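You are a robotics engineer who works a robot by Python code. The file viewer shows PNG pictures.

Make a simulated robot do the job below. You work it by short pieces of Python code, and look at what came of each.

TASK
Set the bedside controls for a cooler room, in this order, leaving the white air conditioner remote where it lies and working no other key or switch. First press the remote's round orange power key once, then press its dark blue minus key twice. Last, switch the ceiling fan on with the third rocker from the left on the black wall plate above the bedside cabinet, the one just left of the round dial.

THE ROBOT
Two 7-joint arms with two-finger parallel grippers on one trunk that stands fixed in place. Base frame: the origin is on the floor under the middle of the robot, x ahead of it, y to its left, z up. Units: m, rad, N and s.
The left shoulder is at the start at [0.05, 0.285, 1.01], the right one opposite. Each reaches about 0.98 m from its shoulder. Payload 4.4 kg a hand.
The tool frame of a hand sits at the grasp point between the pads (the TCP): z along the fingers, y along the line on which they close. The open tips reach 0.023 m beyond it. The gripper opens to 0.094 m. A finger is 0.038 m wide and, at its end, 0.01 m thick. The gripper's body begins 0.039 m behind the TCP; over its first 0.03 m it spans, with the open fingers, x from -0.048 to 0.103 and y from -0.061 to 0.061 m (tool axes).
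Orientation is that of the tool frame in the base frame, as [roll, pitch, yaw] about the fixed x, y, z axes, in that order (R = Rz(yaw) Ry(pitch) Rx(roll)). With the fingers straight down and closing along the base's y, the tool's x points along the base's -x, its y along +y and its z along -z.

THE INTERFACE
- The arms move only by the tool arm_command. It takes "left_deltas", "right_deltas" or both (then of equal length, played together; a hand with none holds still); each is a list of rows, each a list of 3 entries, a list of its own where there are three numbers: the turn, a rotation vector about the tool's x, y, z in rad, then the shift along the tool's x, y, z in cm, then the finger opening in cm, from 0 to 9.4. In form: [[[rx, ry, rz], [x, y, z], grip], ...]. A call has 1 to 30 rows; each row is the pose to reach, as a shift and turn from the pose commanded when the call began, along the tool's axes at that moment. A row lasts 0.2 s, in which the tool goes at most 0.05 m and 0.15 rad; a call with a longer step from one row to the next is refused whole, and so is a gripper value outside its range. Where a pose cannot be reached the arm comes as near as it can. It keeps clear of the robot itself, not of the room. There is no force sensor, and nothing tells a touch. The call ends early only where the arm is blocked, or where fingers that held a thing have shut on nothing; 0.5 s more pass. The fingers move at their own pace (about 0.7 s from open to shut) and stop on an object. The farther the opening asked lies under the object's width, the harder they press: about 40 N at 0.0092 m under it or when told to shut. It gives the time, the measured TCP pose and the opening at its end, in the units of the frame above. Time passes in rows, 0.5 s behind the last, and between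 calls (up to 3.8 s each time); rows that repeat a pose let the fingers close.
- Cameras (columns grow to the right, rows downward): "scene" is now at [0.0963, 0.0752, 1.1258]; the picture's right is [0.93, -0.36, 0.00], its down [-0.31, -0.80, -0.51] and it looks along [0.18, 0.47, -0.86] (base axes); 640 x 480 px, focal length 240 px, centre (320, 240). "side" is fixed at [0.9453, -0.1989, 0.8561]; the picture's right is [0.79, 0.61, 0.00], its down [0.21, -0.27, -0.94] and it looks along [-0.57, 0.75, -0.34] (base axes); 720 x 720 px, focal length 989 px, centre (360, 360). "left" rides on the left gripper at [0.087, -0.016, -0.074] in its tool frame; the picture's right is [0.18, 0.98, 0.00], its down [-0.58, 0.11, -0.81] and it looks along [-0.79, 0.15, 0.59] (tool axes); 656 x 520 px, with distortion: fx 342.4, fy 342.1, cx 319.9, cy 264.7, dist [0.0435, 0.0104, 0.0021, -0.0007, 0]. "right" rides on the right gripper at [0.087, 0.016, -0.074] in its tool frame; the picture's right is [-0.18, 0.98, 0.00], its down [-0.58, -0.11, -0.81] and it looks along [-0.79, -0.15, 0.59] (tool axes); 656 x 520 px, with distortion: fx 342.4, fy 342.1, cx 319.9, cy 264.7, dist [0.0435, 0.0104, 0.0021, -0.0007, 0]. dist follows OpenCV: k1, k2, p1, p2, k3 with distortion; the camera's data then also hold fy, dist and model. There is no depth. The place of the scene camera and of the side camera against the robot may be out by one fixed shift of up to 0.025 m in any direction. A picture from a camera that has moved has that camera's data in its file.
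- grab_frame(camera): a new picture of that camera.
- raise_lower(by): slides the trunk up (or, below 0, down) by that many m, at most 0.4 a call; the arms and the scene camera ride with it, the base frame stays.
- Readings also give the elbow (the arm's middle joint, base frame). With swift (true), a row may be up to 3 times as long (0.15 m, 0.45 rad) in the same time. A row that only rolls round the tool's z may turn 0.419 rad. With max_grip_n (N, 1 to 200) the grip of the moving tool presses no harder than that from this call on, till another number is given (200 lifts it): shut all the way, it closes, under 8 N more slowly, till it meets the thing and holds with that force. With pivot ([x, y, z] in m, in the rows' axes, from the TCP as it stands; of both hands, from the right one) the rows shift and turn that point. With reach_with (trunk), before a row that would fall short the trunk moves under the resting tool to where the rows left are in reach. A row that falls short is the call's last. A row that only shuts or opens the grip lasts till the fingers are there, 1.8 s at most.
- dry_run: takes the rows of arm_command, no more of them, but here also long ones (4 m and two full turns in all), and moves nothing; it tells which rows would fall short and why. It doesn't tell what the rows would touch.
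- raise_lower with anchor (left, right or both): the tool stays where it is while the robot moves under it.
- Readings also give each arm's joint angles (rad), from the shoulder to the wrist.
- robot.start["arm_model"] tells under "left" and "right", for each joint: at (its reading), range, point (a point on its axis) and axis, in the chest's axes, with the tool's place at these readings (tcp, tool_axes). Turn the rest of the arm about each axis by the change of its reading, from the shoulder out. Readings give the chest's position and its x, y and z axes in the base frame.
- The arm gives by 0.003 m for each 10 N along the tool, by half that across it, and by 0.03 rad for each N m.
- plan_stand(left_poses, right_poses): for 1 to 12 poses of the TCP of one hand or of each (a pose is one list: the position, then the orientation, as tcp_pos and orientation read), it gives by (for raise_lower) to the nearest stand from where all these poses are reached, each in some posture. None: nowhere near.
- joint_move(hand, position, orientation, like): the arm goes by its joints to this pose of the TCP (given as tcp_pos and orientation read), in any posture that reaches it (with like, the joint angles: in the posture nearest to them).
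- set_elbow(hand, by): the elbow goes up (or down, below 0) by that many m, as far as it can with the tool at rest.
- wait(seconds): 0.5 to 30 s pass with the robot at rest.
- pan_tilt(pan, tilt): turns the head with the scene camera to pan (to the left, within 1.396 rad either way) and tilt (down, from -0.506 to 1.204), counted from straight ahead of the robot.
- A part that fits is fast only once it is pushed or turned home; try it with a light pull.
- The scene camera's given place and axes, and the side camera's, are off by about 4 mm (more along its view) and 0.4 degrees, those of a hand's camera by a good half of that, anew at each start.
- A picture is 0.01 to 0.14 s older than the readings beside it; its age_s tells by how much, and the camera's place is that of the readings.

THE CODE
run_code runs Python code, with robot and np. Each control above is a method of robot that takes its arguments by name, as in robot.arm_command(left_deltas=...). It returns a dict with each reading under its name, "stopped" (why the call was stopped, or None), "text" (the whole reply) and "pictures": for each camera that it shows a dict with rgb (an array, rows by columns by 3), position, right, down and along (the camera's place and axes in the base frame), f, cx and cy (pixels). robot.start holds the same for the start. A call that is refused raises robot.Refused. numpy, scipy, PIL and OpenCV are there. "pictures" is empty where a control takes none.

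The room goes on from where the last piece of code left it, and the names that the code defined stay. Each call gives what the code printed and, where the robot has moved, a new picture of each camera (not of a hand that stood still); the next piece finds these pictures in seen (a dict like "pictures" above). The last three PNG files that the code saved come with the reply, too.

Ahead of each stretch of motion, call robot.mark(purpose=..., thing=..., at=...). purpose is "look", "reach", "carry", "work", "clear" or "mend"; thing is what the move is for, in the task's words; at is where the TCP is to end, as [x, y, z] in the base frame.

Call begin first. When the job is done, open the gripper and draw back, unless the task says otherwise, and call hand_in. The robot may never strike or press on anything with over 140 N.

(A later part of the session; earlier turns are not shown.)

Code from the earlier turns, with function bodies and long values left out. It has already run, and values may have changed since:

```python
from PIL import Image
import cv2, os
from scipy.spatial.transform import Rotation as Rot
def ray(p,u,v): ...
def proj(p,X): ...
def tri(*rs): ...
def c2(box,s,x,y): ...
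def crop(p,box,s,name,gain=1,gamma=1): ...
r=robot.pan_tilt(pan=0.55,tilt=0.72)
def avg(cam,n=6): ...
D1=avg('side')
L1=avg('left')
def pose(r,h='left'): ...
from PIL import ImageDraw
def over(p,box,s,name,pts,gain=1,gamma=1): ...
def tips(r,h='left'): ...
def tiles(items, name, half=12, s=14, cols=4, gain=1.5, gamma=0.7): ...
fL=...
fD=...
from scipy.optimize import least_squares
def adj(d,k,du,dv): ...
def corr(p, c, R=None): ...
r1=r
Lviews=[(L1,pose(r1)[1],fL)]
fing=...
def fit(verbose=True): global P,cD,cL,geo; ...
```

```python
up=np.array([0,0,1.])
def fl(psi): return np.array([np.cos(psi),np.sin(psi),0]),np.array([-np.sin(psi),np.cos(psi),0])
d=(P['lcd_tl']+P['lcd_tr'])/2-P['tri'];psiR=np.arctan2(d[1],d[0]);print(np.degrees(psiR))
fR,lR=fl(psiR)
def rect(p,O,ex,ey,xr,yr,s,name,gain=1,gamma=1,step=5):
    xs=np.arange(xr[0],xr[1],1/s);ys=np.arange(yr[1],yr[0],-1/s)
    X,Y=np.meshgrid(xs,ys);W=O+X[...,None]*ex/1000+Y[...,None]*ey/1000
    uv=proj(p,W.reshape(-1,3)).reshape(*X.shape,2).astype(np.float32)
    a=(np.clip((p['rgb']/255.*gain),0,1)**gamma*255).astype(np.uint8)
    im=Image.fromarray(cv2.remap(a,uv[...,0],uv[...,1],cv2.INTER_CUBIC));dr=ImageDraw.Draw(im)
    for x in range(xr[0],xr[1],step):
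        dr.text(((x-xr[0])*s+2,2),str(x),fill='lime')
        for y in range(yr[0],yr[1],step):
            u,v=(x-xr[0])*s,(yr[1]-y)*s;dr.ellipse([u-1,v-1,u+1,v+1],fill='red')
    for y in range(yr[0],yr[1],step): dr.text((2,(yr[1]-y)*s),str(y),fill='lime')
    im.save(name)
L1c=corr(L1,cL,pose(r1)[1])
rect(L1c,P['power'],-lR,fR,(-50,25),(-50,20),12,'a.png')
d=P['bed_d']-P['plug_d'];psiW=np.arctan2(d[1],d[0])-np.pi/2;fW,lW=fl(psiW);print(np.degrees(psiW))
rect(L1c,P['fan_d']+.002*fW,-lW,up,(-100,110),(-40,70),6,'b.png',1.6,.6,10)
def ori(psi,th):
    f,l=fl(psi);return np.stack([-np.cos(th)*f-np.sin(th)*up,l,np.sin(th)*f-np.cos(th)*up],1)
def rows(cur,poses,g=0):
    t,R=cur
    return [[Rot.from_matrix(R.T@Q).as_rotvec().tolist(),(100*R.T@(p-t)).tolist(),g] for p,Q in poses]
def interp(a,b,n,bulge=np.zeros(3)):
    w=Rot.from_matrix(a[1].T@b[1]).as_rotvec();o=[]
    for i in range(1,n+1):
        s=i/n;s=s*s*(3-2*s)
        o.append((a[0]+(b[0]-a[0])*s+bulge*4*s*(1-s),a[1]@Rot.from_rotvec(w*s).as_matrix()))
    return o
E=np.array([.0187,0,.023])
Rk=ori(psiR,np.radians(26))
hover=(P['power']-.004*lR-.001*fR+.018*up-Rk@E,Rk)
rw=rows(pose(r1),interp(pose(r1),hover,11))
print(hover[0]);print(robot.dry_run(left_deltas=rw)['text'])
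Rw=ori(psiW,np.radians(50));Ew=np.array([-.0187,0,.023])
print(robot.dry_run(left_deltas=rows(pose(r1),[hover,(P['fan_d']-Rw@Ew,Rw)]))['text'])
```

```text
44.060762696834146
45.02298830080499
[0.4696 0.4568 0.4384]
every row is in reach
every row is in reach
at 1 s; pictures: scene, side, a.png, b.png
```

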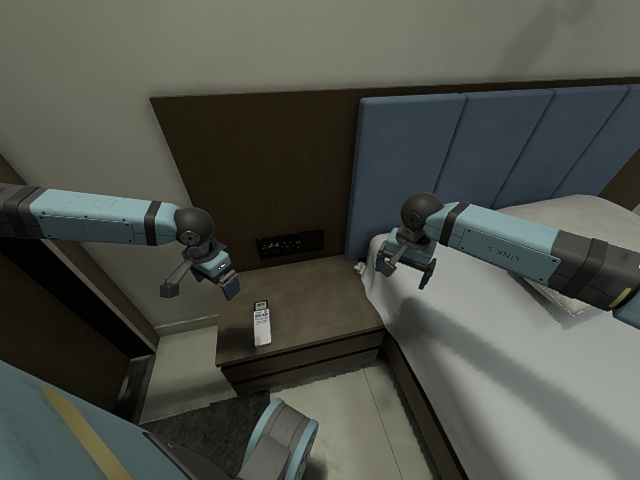

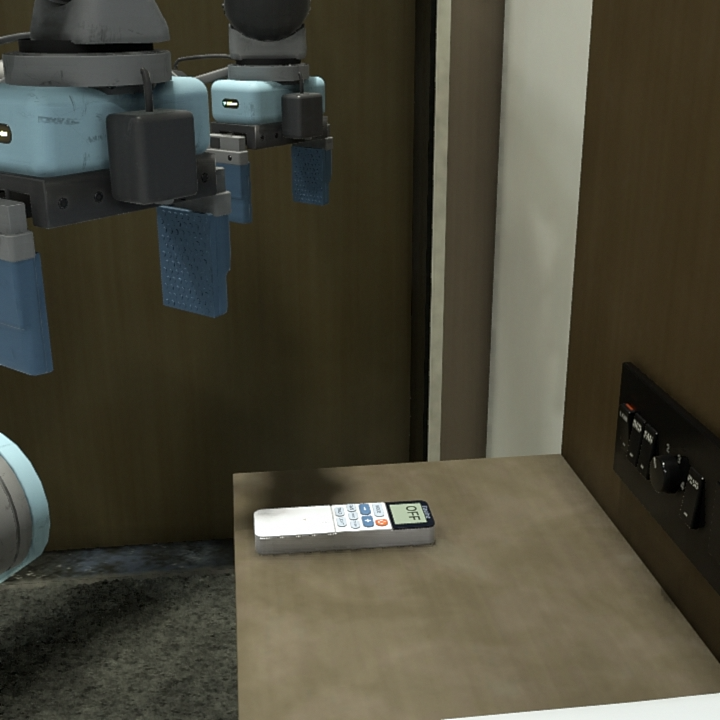

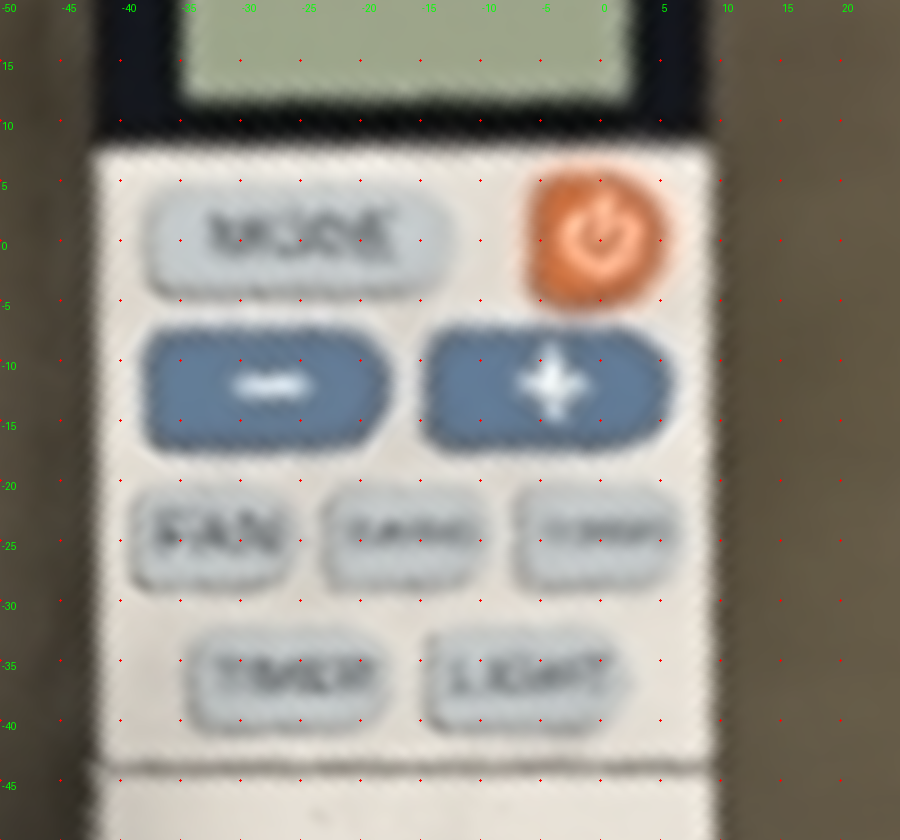

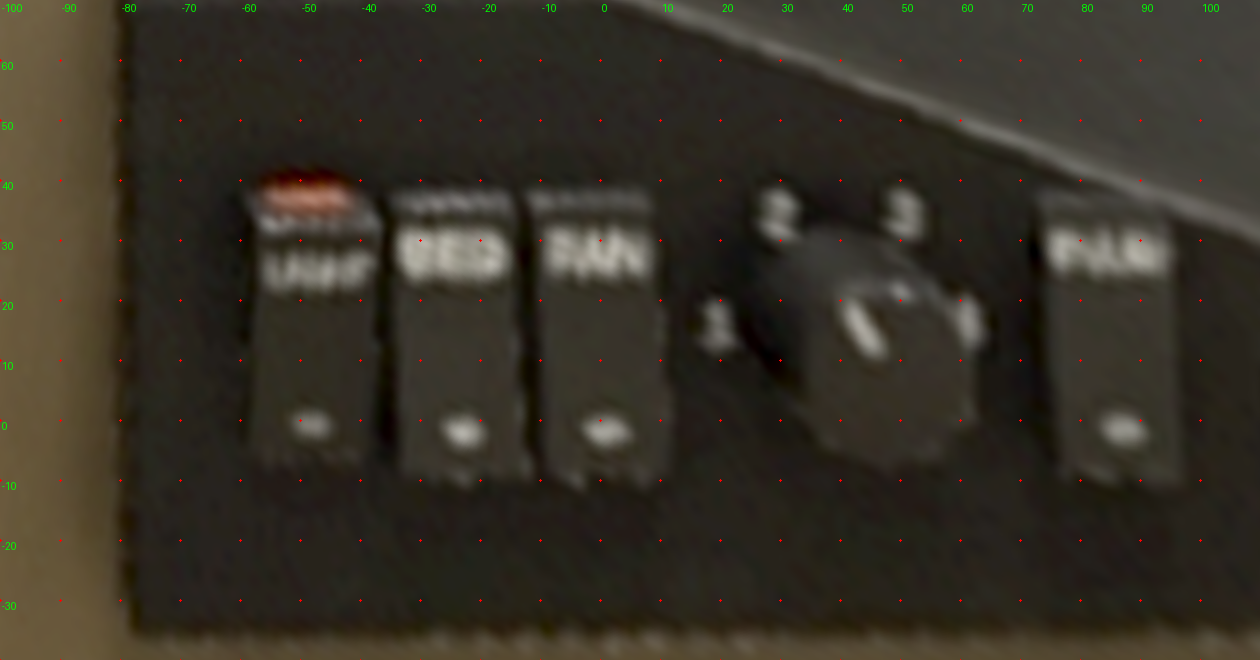

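```python
hover=(P['power']-.0025*lR+.0*fR+.015*up-Rk@E,Rk)
robot.mark(purpose="reach",thing="the remote's round orange power key",at=hover[0].tolist())
r2=robot.arm_command(left_deltas=rows(pose(r1),interp(pose(r1),hover,11)))
print(r2['text']);print(hover[0],pose(r2)[0],Rot.from_matrix(Rk.T@pose(r2)[1]).as_rotvec())
L2=avg('left');D2=avg('side')
over(corr(D2,cD),(310,440,470,560),7,'a.png',tips(r2)+[P['power'],P['minus']])
over(corr(L2,cL,pose(r2)[1]),(200,40,500,260),4,'b.png',tips(r2)+list(P.values()),1.1,.8)
```

```text
time: 4.0
left_tcp_pos: [0.4684, 0.4582, 0.4355]
left_orientation: [3.136, 0.452, -2.378]
left_finger_gap: 0.0001
left_joint angles: [-0.035, 0.7, -0.422, 1.674, 0.178, -1.204, 1.295]
left_elbow: [0.0556, 0.5489, 0.6847]
right_tcp_pos: [0.5841, 0.0795, 0.7196]
right_orientation: [3.141, 0.0, -3.139]
right_finger_gap: 0.0942
right_joint angles: [1.374, 0.084, -1.623, 1.377, -1.752, 1.468, -1.836]
right_elbow: [0.4645, -0.3018, 0.9276]
left joints allow a turn about the tool's z of: [5.411, -2.094]
trunk travel left (down, up): [-0.09, 0.474]
chest position: [0.0004, 0.0005, 1.0097]
chest axes: [[1.0, 0.0, 0.0], [0.0, 1.0, -0.0001], [0.0, 0.0001, 1.0]]
head pan, tilt: [0.552, 0.721]
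[0.4693 0.4586 0.4354] [0.4684 0.4582 0.4355] [-0.0032  0.0018  0.0049]
at 4 s; pictures: scene, left, side, a.png, b.png
```

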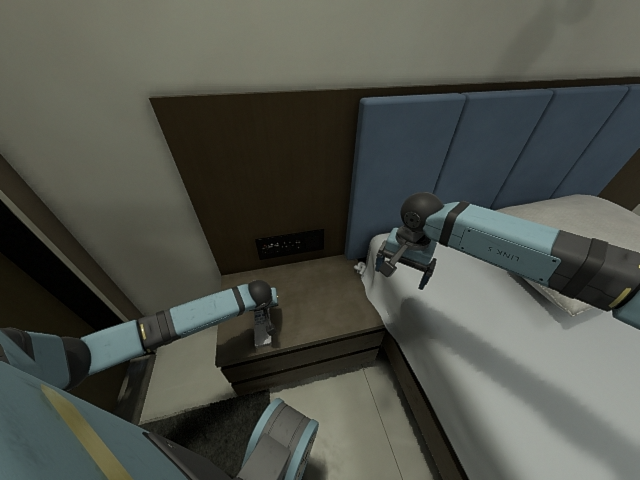

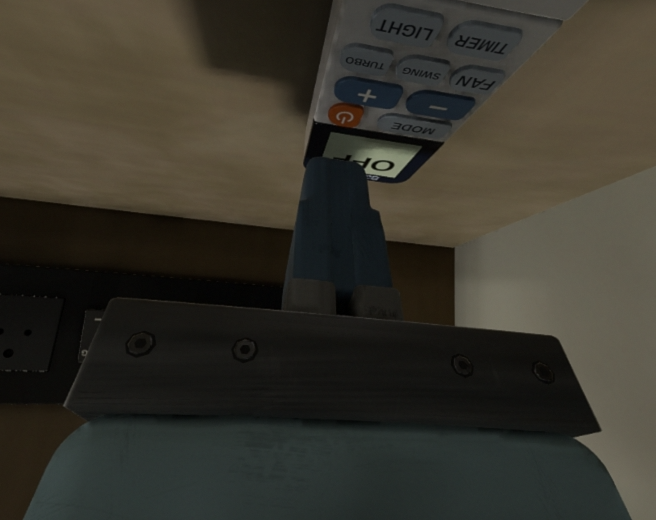

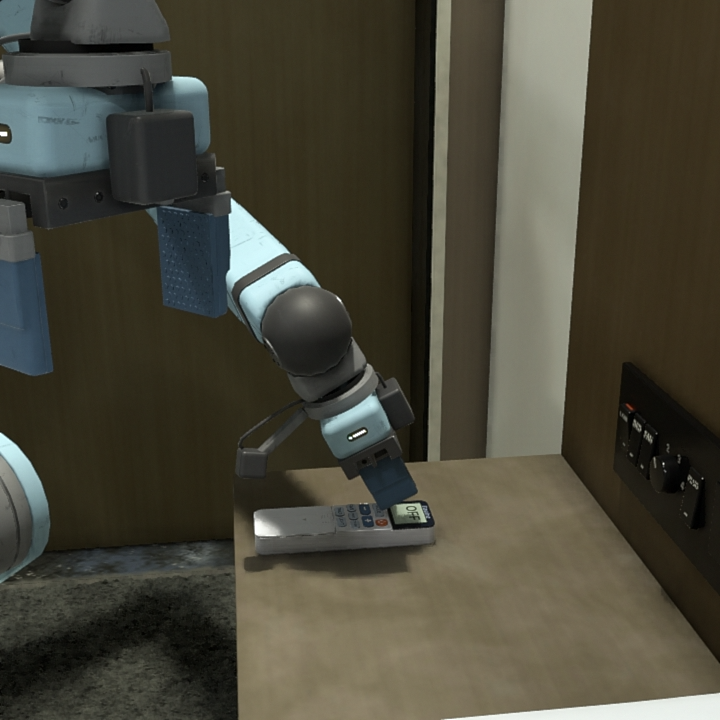

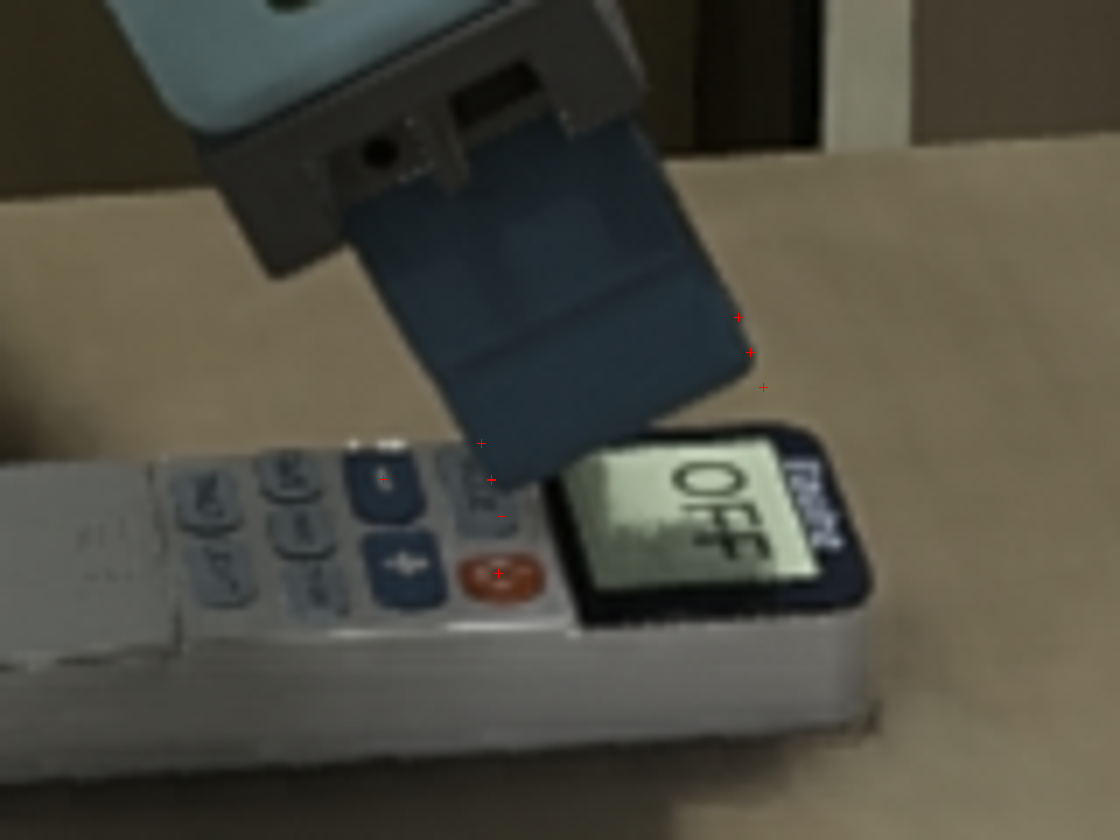

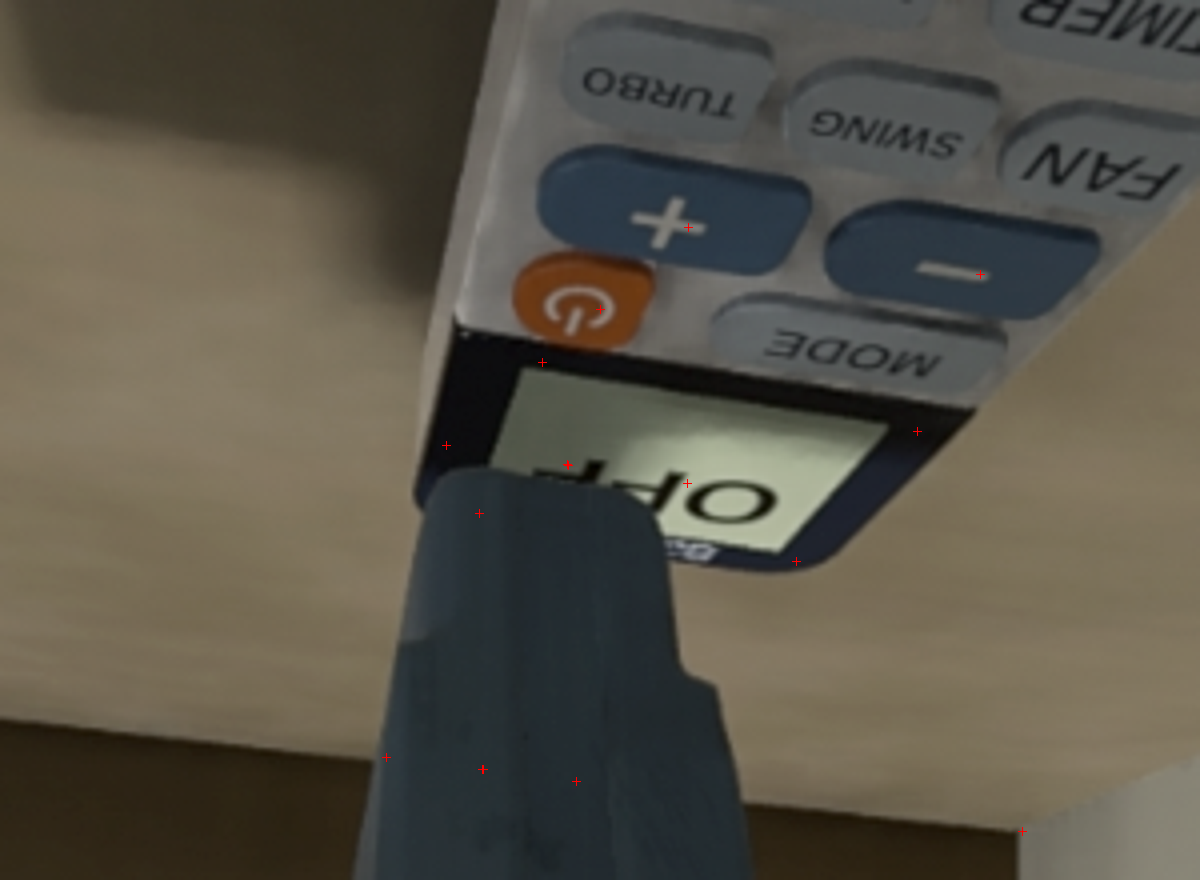

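```python
b=(200,40)
fL2={'power':c2(b,4,579,308),'minus':c2(b,4,953,271),'plus':c2(b,4,668,223),'lcd_mr':c2(b,4,521,366),'lcd_ml':c2(b,4,890,424),'lcd_tl':c2(b,4,779,554),'cab_bl':c2(b,4,1017,832)}
Lviews.append((L2,pose(r2)[1],fL2))
fit()
for p,rr in((L1,r1),(L2,r2)):
    t,R=pose(rr);print(R.T@(p['position']-t),R.T@p['along'],R.T@p['right'])
over(corr(L2,cL,pose(r2)[1]),(270,80,430,220),7,'b.png',tips(r2)+list(P.values()),2.2,.8)
over(corr(D2,cD),(350,470,440,540),12,'a.png',tips(r2)+[P['power'],P['minus']],2,.8)
t,R=pose(r2);e=t+R@E-P['power'];print('edge rel power',e@fR,e@lR,e[2])
```

```text
L {'power': [0.2, 0.1], 'minus': [0.0, 0.1], 'plus': [0.2, -0.4], 'tri': [-0.1, -0.1], 'lcd_ml': [-0.4, 0.2], 'lcd_mr': [0.1, 0.4], 'lcd_tl': [-0.1, 0.0], 'lcd_tr': [-0.0, -0.1], 'fan_d': [0.0, 0.1], 'bed_d': [0.1, 0.3], 'lamp_d': [0.1, 0.3], 'plug_d': [0.1, 0.2], 'fan_t': [-0.2, -0.4], 'red': [-0.0, -0.0], 'cab_bl': [-0.1, 0.1], 'dial': [0.0, 0.1]}
L {'power': [-0.0, -0.0], 'minus': [0.0, 0.0], 'plus': [-0.1, 0.1], 'lcd_mr': [0.0, -0.2], 'lcd_ml': [0.3, 0.2], 'lcd_tl': [0.1, 0.2], 'cab_bl': [-0.1, -0.5]}
D {'power': [-0.1, -0.0], 'minus': [-0.1, 0.1], 'plus': [-0.1, -0.0], 'tri': [0.1, -0.0], 'lcd_ml': [0.2, 0.6], 'lcd_mr': [-0.0, -0.4], 'lcd_tl': [-0.0, 0.4], 'lcd_tr': [0.1, -0.0], 'fan_d': [-0.0, 0.0], 'bed_d': [-0.1, 0.1], 'lamp_d': [-0.1, 0.2], 'plug_d': [-0.1, 0.1], 'fan_t': [0.2, -0.2], 'red': [0.0, -0.0], 'cab_bl': [0.0, -0.5], 'dial': [-0.0, 0.0]}
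L left 1 -1 [-0.2 -0.5]
L left -1 -1 [0.1 0.5]
L left 1 1 [-0.4 -0.1]
L left -1 1 [-0.1 -0.4]
D right 1 1 [0.4 0.3]
D right -1 1 [-0.3 -0.1]
D left 1 1 [-0.3 -0.2]
D left -1 1 [ 0.2 -0.3]
D right -1 -1 [ 0.  -0.2]
D left -1 -1 [0.2 0.2]
cL [ 0.0017 -0.0081  0.0011  0.0014 -0.004   0.0022] cD [-0.0026  0.0032  0.0007  0.0032 -0.002  -0.0131] geo [-0.0003  0.0005 -0.0002] cost 11.718935682216266
bed_d [0.652  0.5719 0.4693] [0.7 1.2 0.7]
cab_bl [0.5085 0.736  0.368 ] [0.5 1.5 0.8]
dial [0.691  0.5234 0.4916] [0.7 1.2 0.7]
fan_d [0.669  0.555  0.4692] [0.7 1.2 0.7]
fan_t [0.6711 0.5574 0.4967] [0.7 1.2 0.7]
lamp_d [0.6371 0.5906 0.4682] [0.7 1.2 0.7]
lcd_ml [0.4496 0.4881 0.3897] [0.4 0.8 0.7]
lcd_mr [0.4753 0.462  0.3894] [0.5 0.6 0.7]
lcd_tl [0.4711 0.5097 0.3898] [0.4 0.8 0.7]
lcd_tr [0.4977 0.4825 0.3898] [0.6 0.8 0.8]
minus [0.4366 0.4664 0.391 ] [0.4 0.7 0.7]
plug_d [0.7297 0.4943 0.4693] [0.8 1.3 0.7]
plus [0.4528 0.4498 0.3911] [0.4 0.6 0.7]
power [0.4644 0.4552 0.3911] [0.5 0.6 0.7]
red [0.6385 0.592  0.5047] [0.6 1.2 0.7]
tri [0.403  0.4176 0.3896] [0.5 0.6 0.9]
[ 0.0871 -0.0143 -0.0748] [-0.7926  0.1478  0.5915] [ 0.1826  0.9832 -0.001 ]
[ 0.0857 -0.0153 -0.0737] [-0.7942  0.147   0.5895] [0.1821 0.9833 0.0002]
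edge rel power -0.0018255411443256547 -0.00047837928498720356 0.015538860059590542
at 4 s; pictures: b.png, a.png
```

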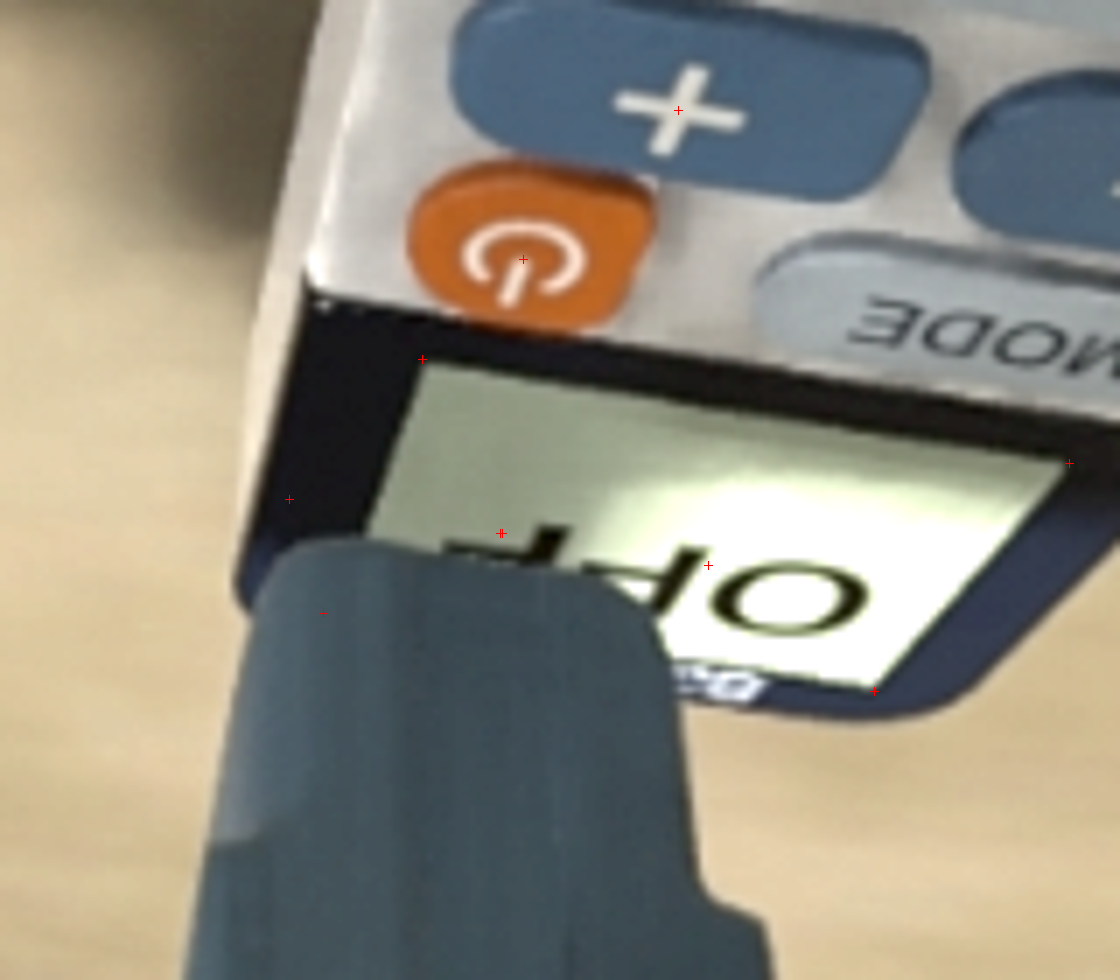

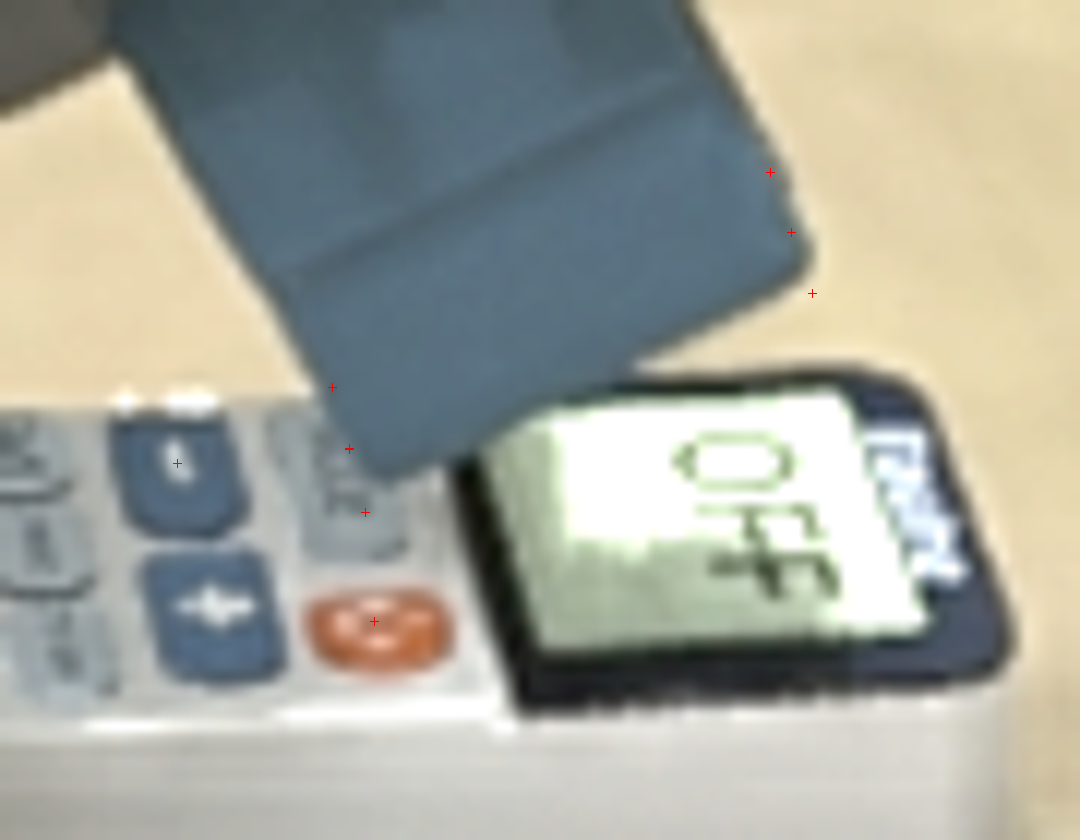

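```python
g=robot.grab_frame(camera='left');print(g['text']);print(g['pictures']['left']['position'],L2['position'],r2['pictures'].get('left',{}).get('position'))
t1,R1=pose(r1)
def camR(p):
    U,_,V=np.linalg.svd(np.stack([p['right'],p['down'],p['along']],1));return U@V
Tc=R1.T@(L1['position']-t1);Rc=R1.T@camR(L1)
def pose_from_cam(p):
    R=camR(p)@Rc.T;return p['position']-R@Tc,R
t,R=pose_from_cam(L2);print(t,Rot.from_matrix(Rk.T@R).as_rotvec(),hover[0])
e=t+R@E-P['power'];print('edge rel power',e@fR,e@lR,e[2])
def rd(p,g=0.):
    t,R=pose_from_cam(p);return {'left_tcp_pos':t,'left_orientation':Rot.from_matrix(R).as_euler('xyz'),'left_finger_gap':g}
over(corr(L2,cL,R),(270,80,430,220),7,'b.png',tips(rd(L2))+list(P.values()),2.2,.8)
over(corr(D2,cD),(350,470,440,540),12,'a.png',tips(rd(L2))+[P['power'],P['minus']],2,.8)
```

```text
taken
[0.4004 0.3713 0.4643] [0.4004 0.3713 0.4643] None
[0.4705 0.4587 0.4354] [-0.0025 -0.0008  0.0054] [0.4693 0.4586 0.4354]
edge rel power 0.00011935391130605614 -0.0016241524657369943 0.015443867228205455
at 4 s; pictures: b.png, a.png
```

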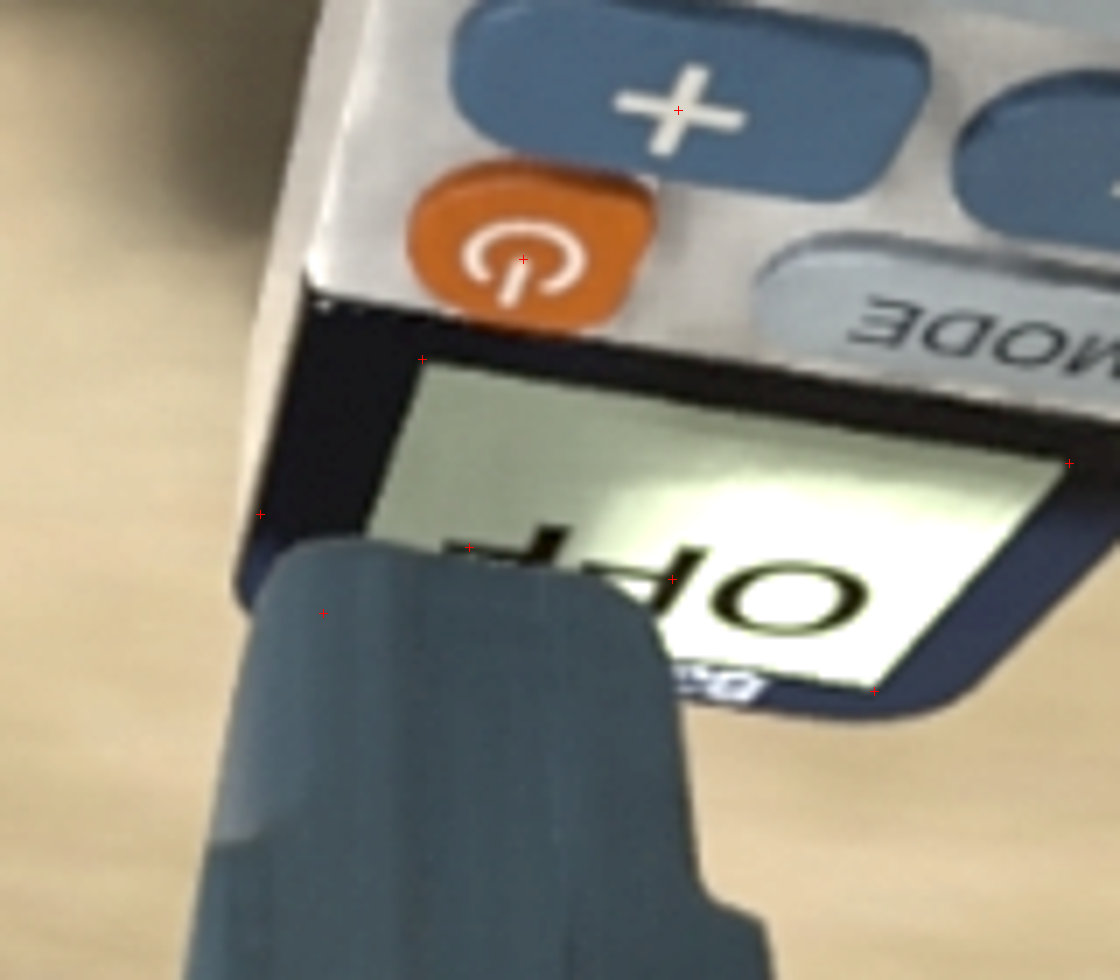

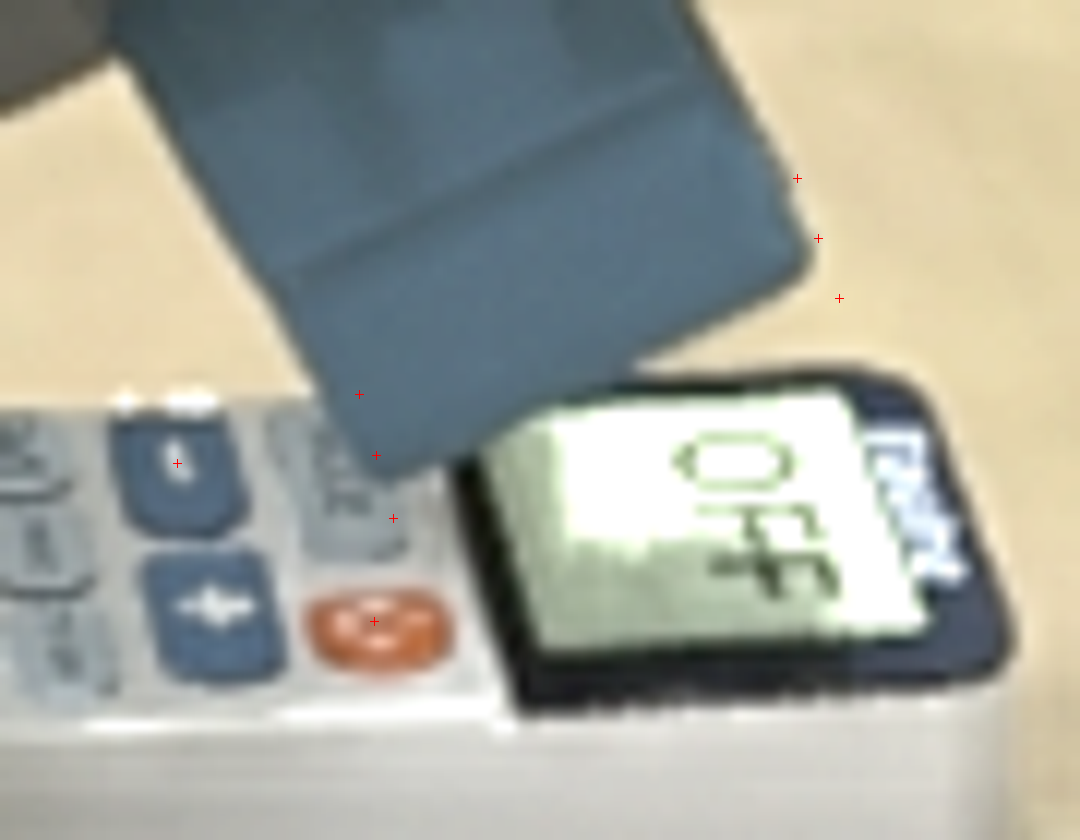

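```python
cur=pose_from_cam(L2)
def keypath(cur,K,hs): return [(K+h/1000*up-cur[1]@E,cur[1]) for h in hs]
Kp=P['power']+.0008*fR-.002*lR
path=keypath(cur,Kp,[10,4.5,.5,-2,-3.2,-3.2,-3.2,1,7,10])
robot.mark(purpose="work",thing="the remote's round orange power key",at=path[5][0].tolist())
r3=robot.arm_command(left_deltas=rows(cur,path));print(r3['stopped'],r3['left_tcp_pos'],path[-1][0])
L3=avg('left');D3=avg('side')
t,R=pose_from_cam(L3);e=t+R@E-P['power'];print('edge rel power',e@fR,e@lR,e[2])
over(corr(L3,cL,R),(270,40,500,220),5,'b.png',tips(rd(L3))+list(P.values()),1.3,.8)
over(corr(D3,cD),(330,470,450,550),9,'a.png',tips(rd(L3))+list(P.values()),1.2,.8)
```

```text
None [0.4694, 0.4598, 0.4297] [0.4713 0.4589 0.43  ]
edge rel power 4.4618697283356365e-05 -0.0025201196987111357 0.009815296355868808
at 6 s; pictures: scene, left, side, b.png, a.png
```

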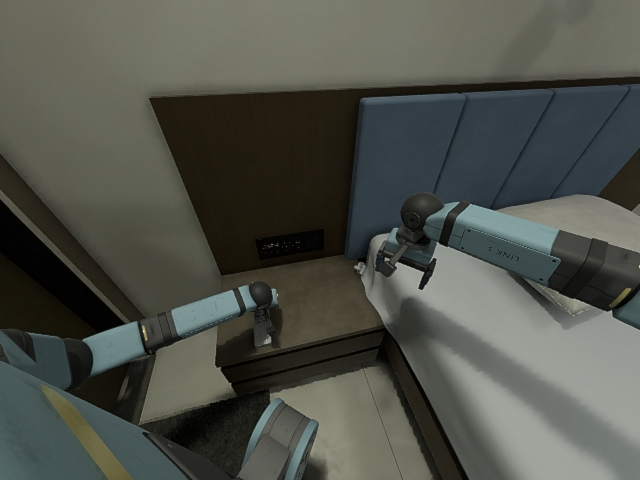

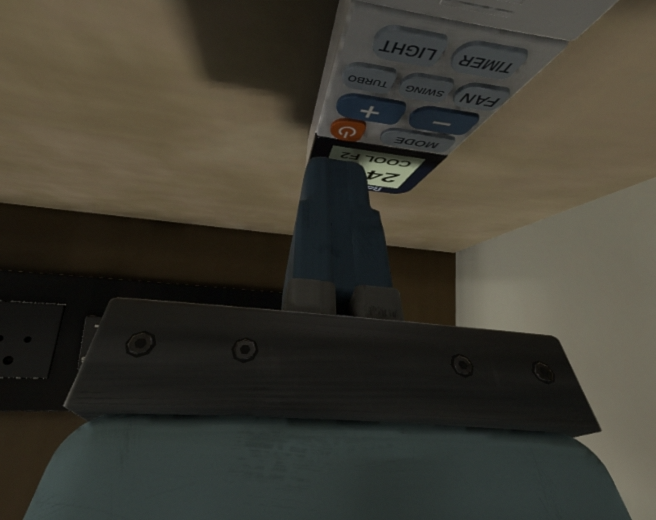

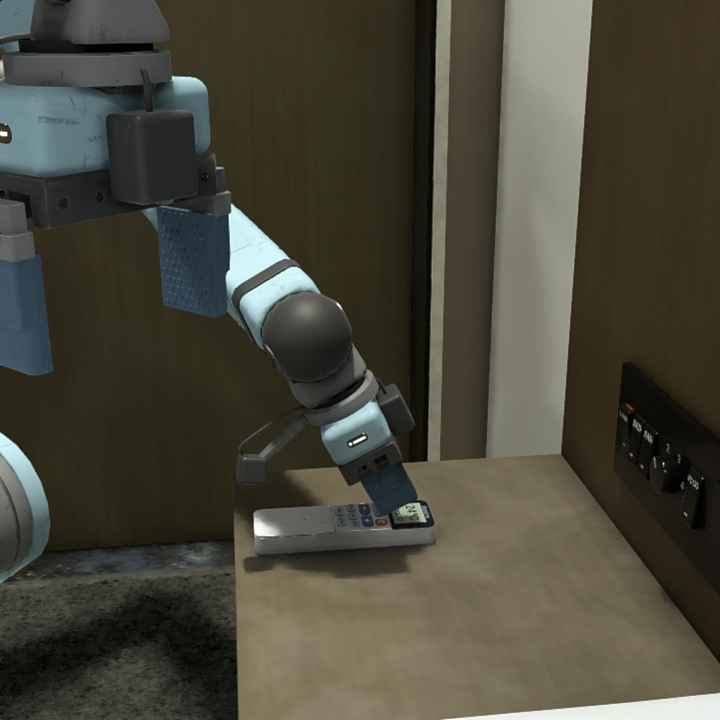

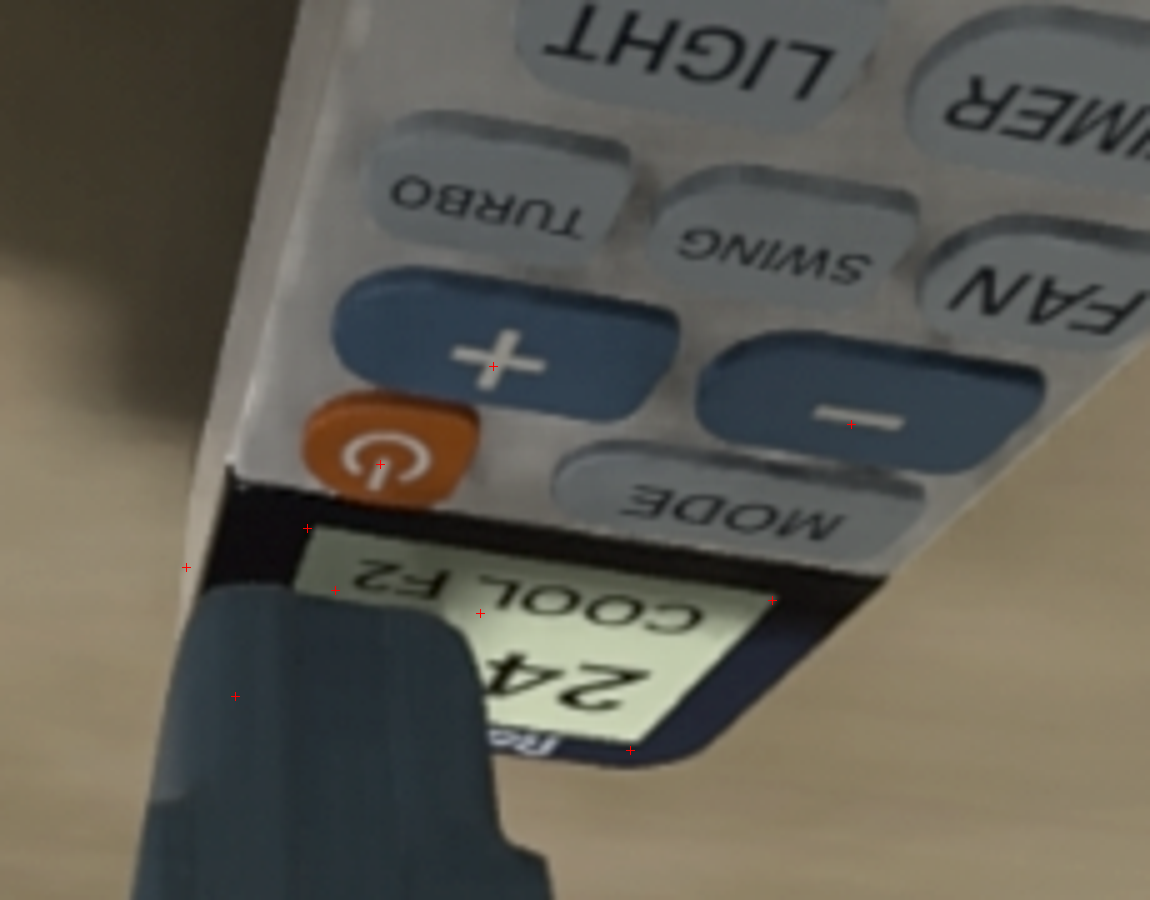

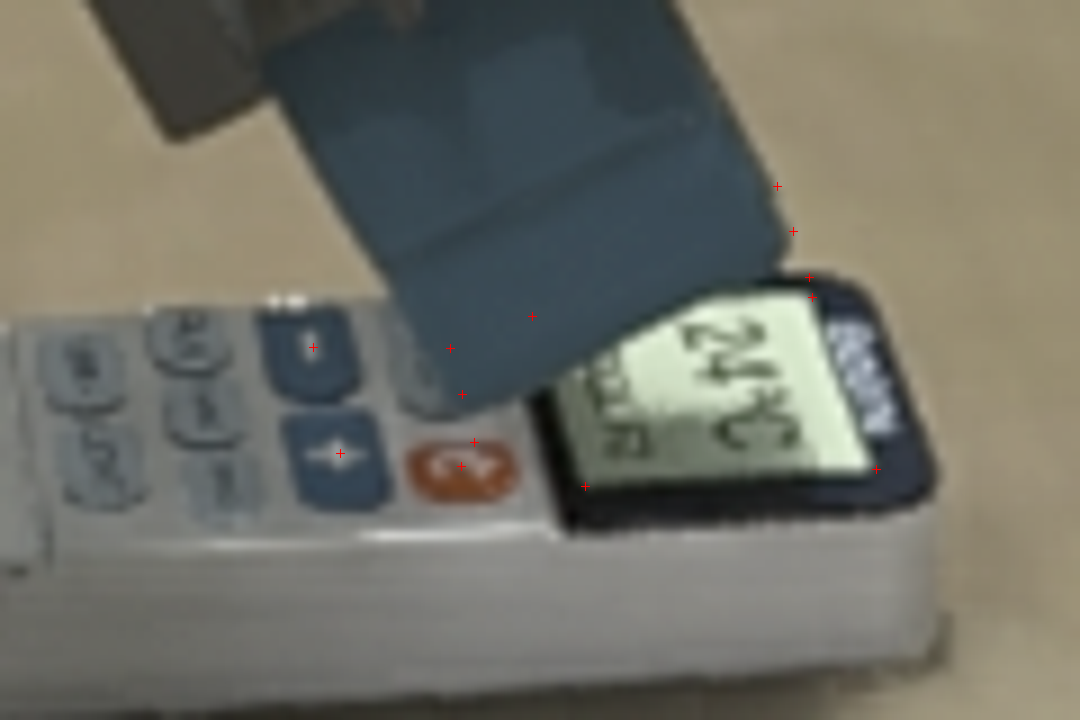

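```python
cur=pose_from_cam(L3)
Km=P['minus']-.0013*fR+.0025*lR
tgt=keypath(cur,Km,[8])[0]
robot.mark(purpose="reach",thing="the remote's dark blue minus key",at=tgt[0].tolist())
r4=robot.arm_command(left_deltas=rows(cur,interp(cur,tgt,4,.002*up)));print(r4['stopped'],r4['left_tcp_pos'],tgt[0])
L4=avg('left');D4=avg('side')
t,R=pose_from_cam(L4);e=t+R@E-P['minus'];print('edge rel minus',e@fR,e@lR,e[2])
over(corr(L4,cL,R),(190,50,420,230),5,'b.png',tips(rd(L4))+list(P.values())+[t+R@E-e[2]*up],1.5,.8)
over(corr(D4,cD),(330,470,450,550),9,'a.png',tips(rd(L4))+list(P.values()),1.2,.8)
```

```text
None [0.4387, 0.4719, 0.4277] [0.4389 0.4718 0.4279]
edge rel minus -0.0008751925338982163 0.0011620793668297414 0.009337833967542453
at 8 s; pictures: scene, left, side, b.png, a.png
```

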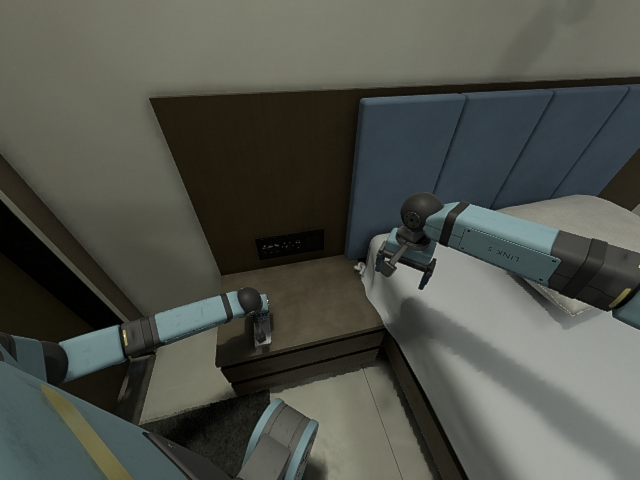

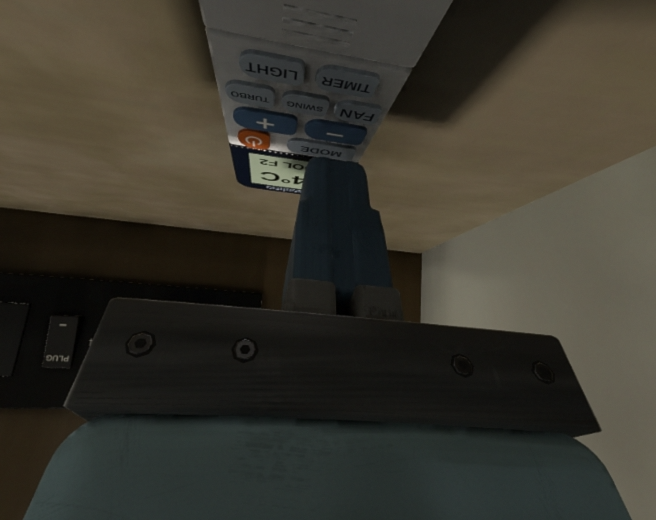

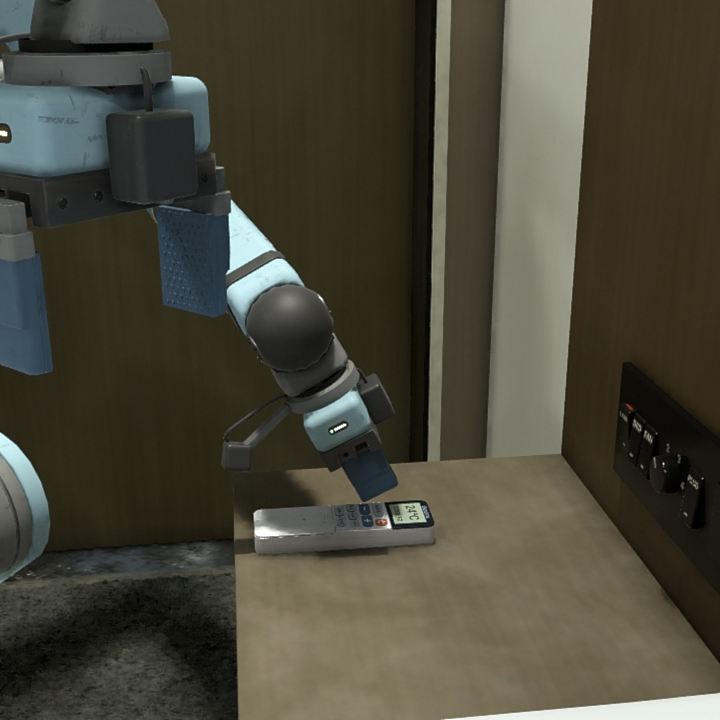

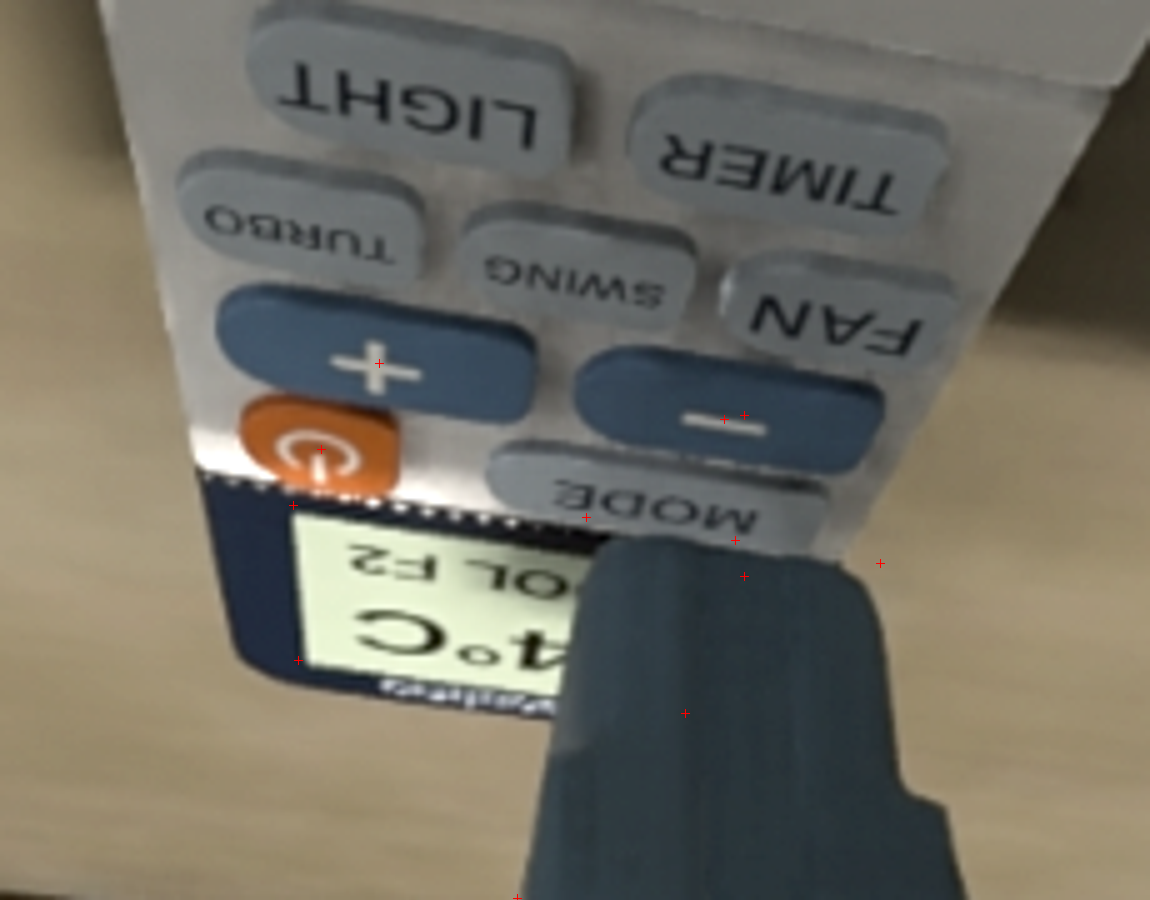

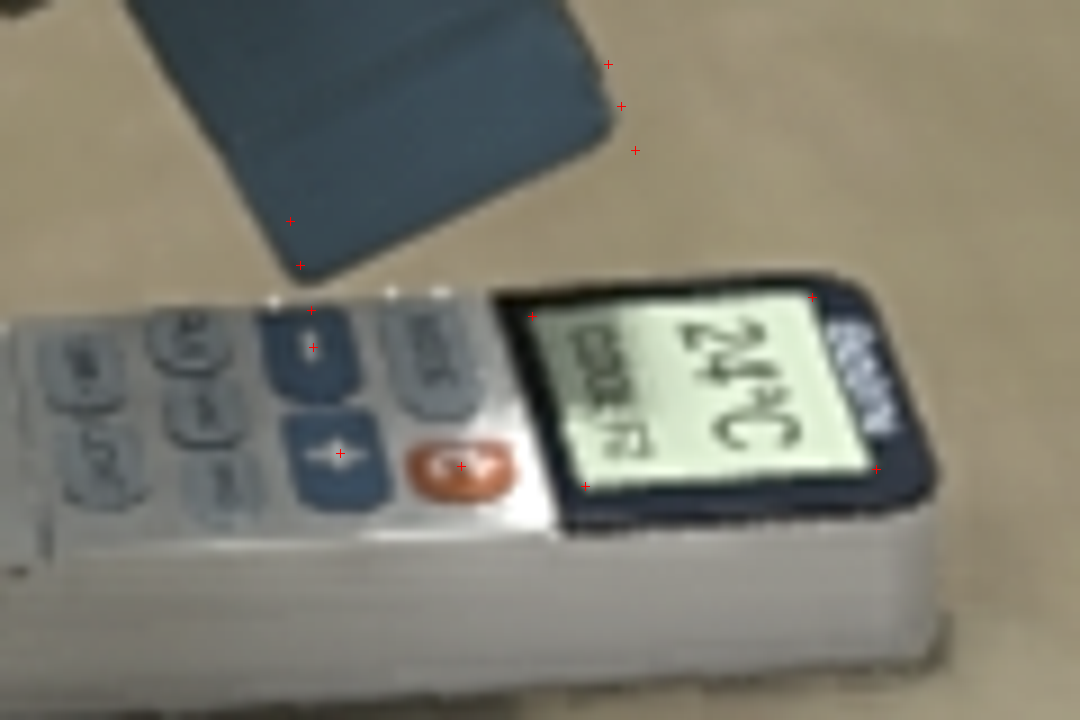

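```python
cur=pose_from_cam(L4)
def vpath(cur,h0,hs,off=np.zeros(3)): return [(cur[0]+off+(h-h0)/1000*up,cur[1]) for h in hs]
path=vpath(cur,8.6,[4.5,.5,-2,-3.2,-3.2,-3.2,1,6,8],.0007*lR)
robot.mark(purpose="work",thing="the remote's dark blue minus key",at=path[4][0].tolist())
r5=robot.arm_command(left_deltas=rows(cur,path));print(r5['stopped'],r5['left_tcp_pos'],path[-1][0])
L5=avg('left');D5=avg('side')
t,R=pose_from_cam(L5);e=t+R@E-P['minus'];print('edge rel minus',e@fR,e@lR,e[2])
over(corr(L5,cL,R),(190,50,420,230),5,'b.png',tips(rd(L5))+list(P.values())+[t+R@E-e[2]*up],1.5,.8)
over(corr(D5,cD),(330,470,450,550),9,'a.png',tips(rd(L5))+list(P.values()),1.2,.8)
```

```text
None [0.4376, 0.4733, 0.4283] [0.4396 0.4717 0.4287]
edge rel minus -0.002371078225125837 0.001900561750354227 0.008823821530861808
at 10 s; pictures: scene, side, b.png, a.png
```

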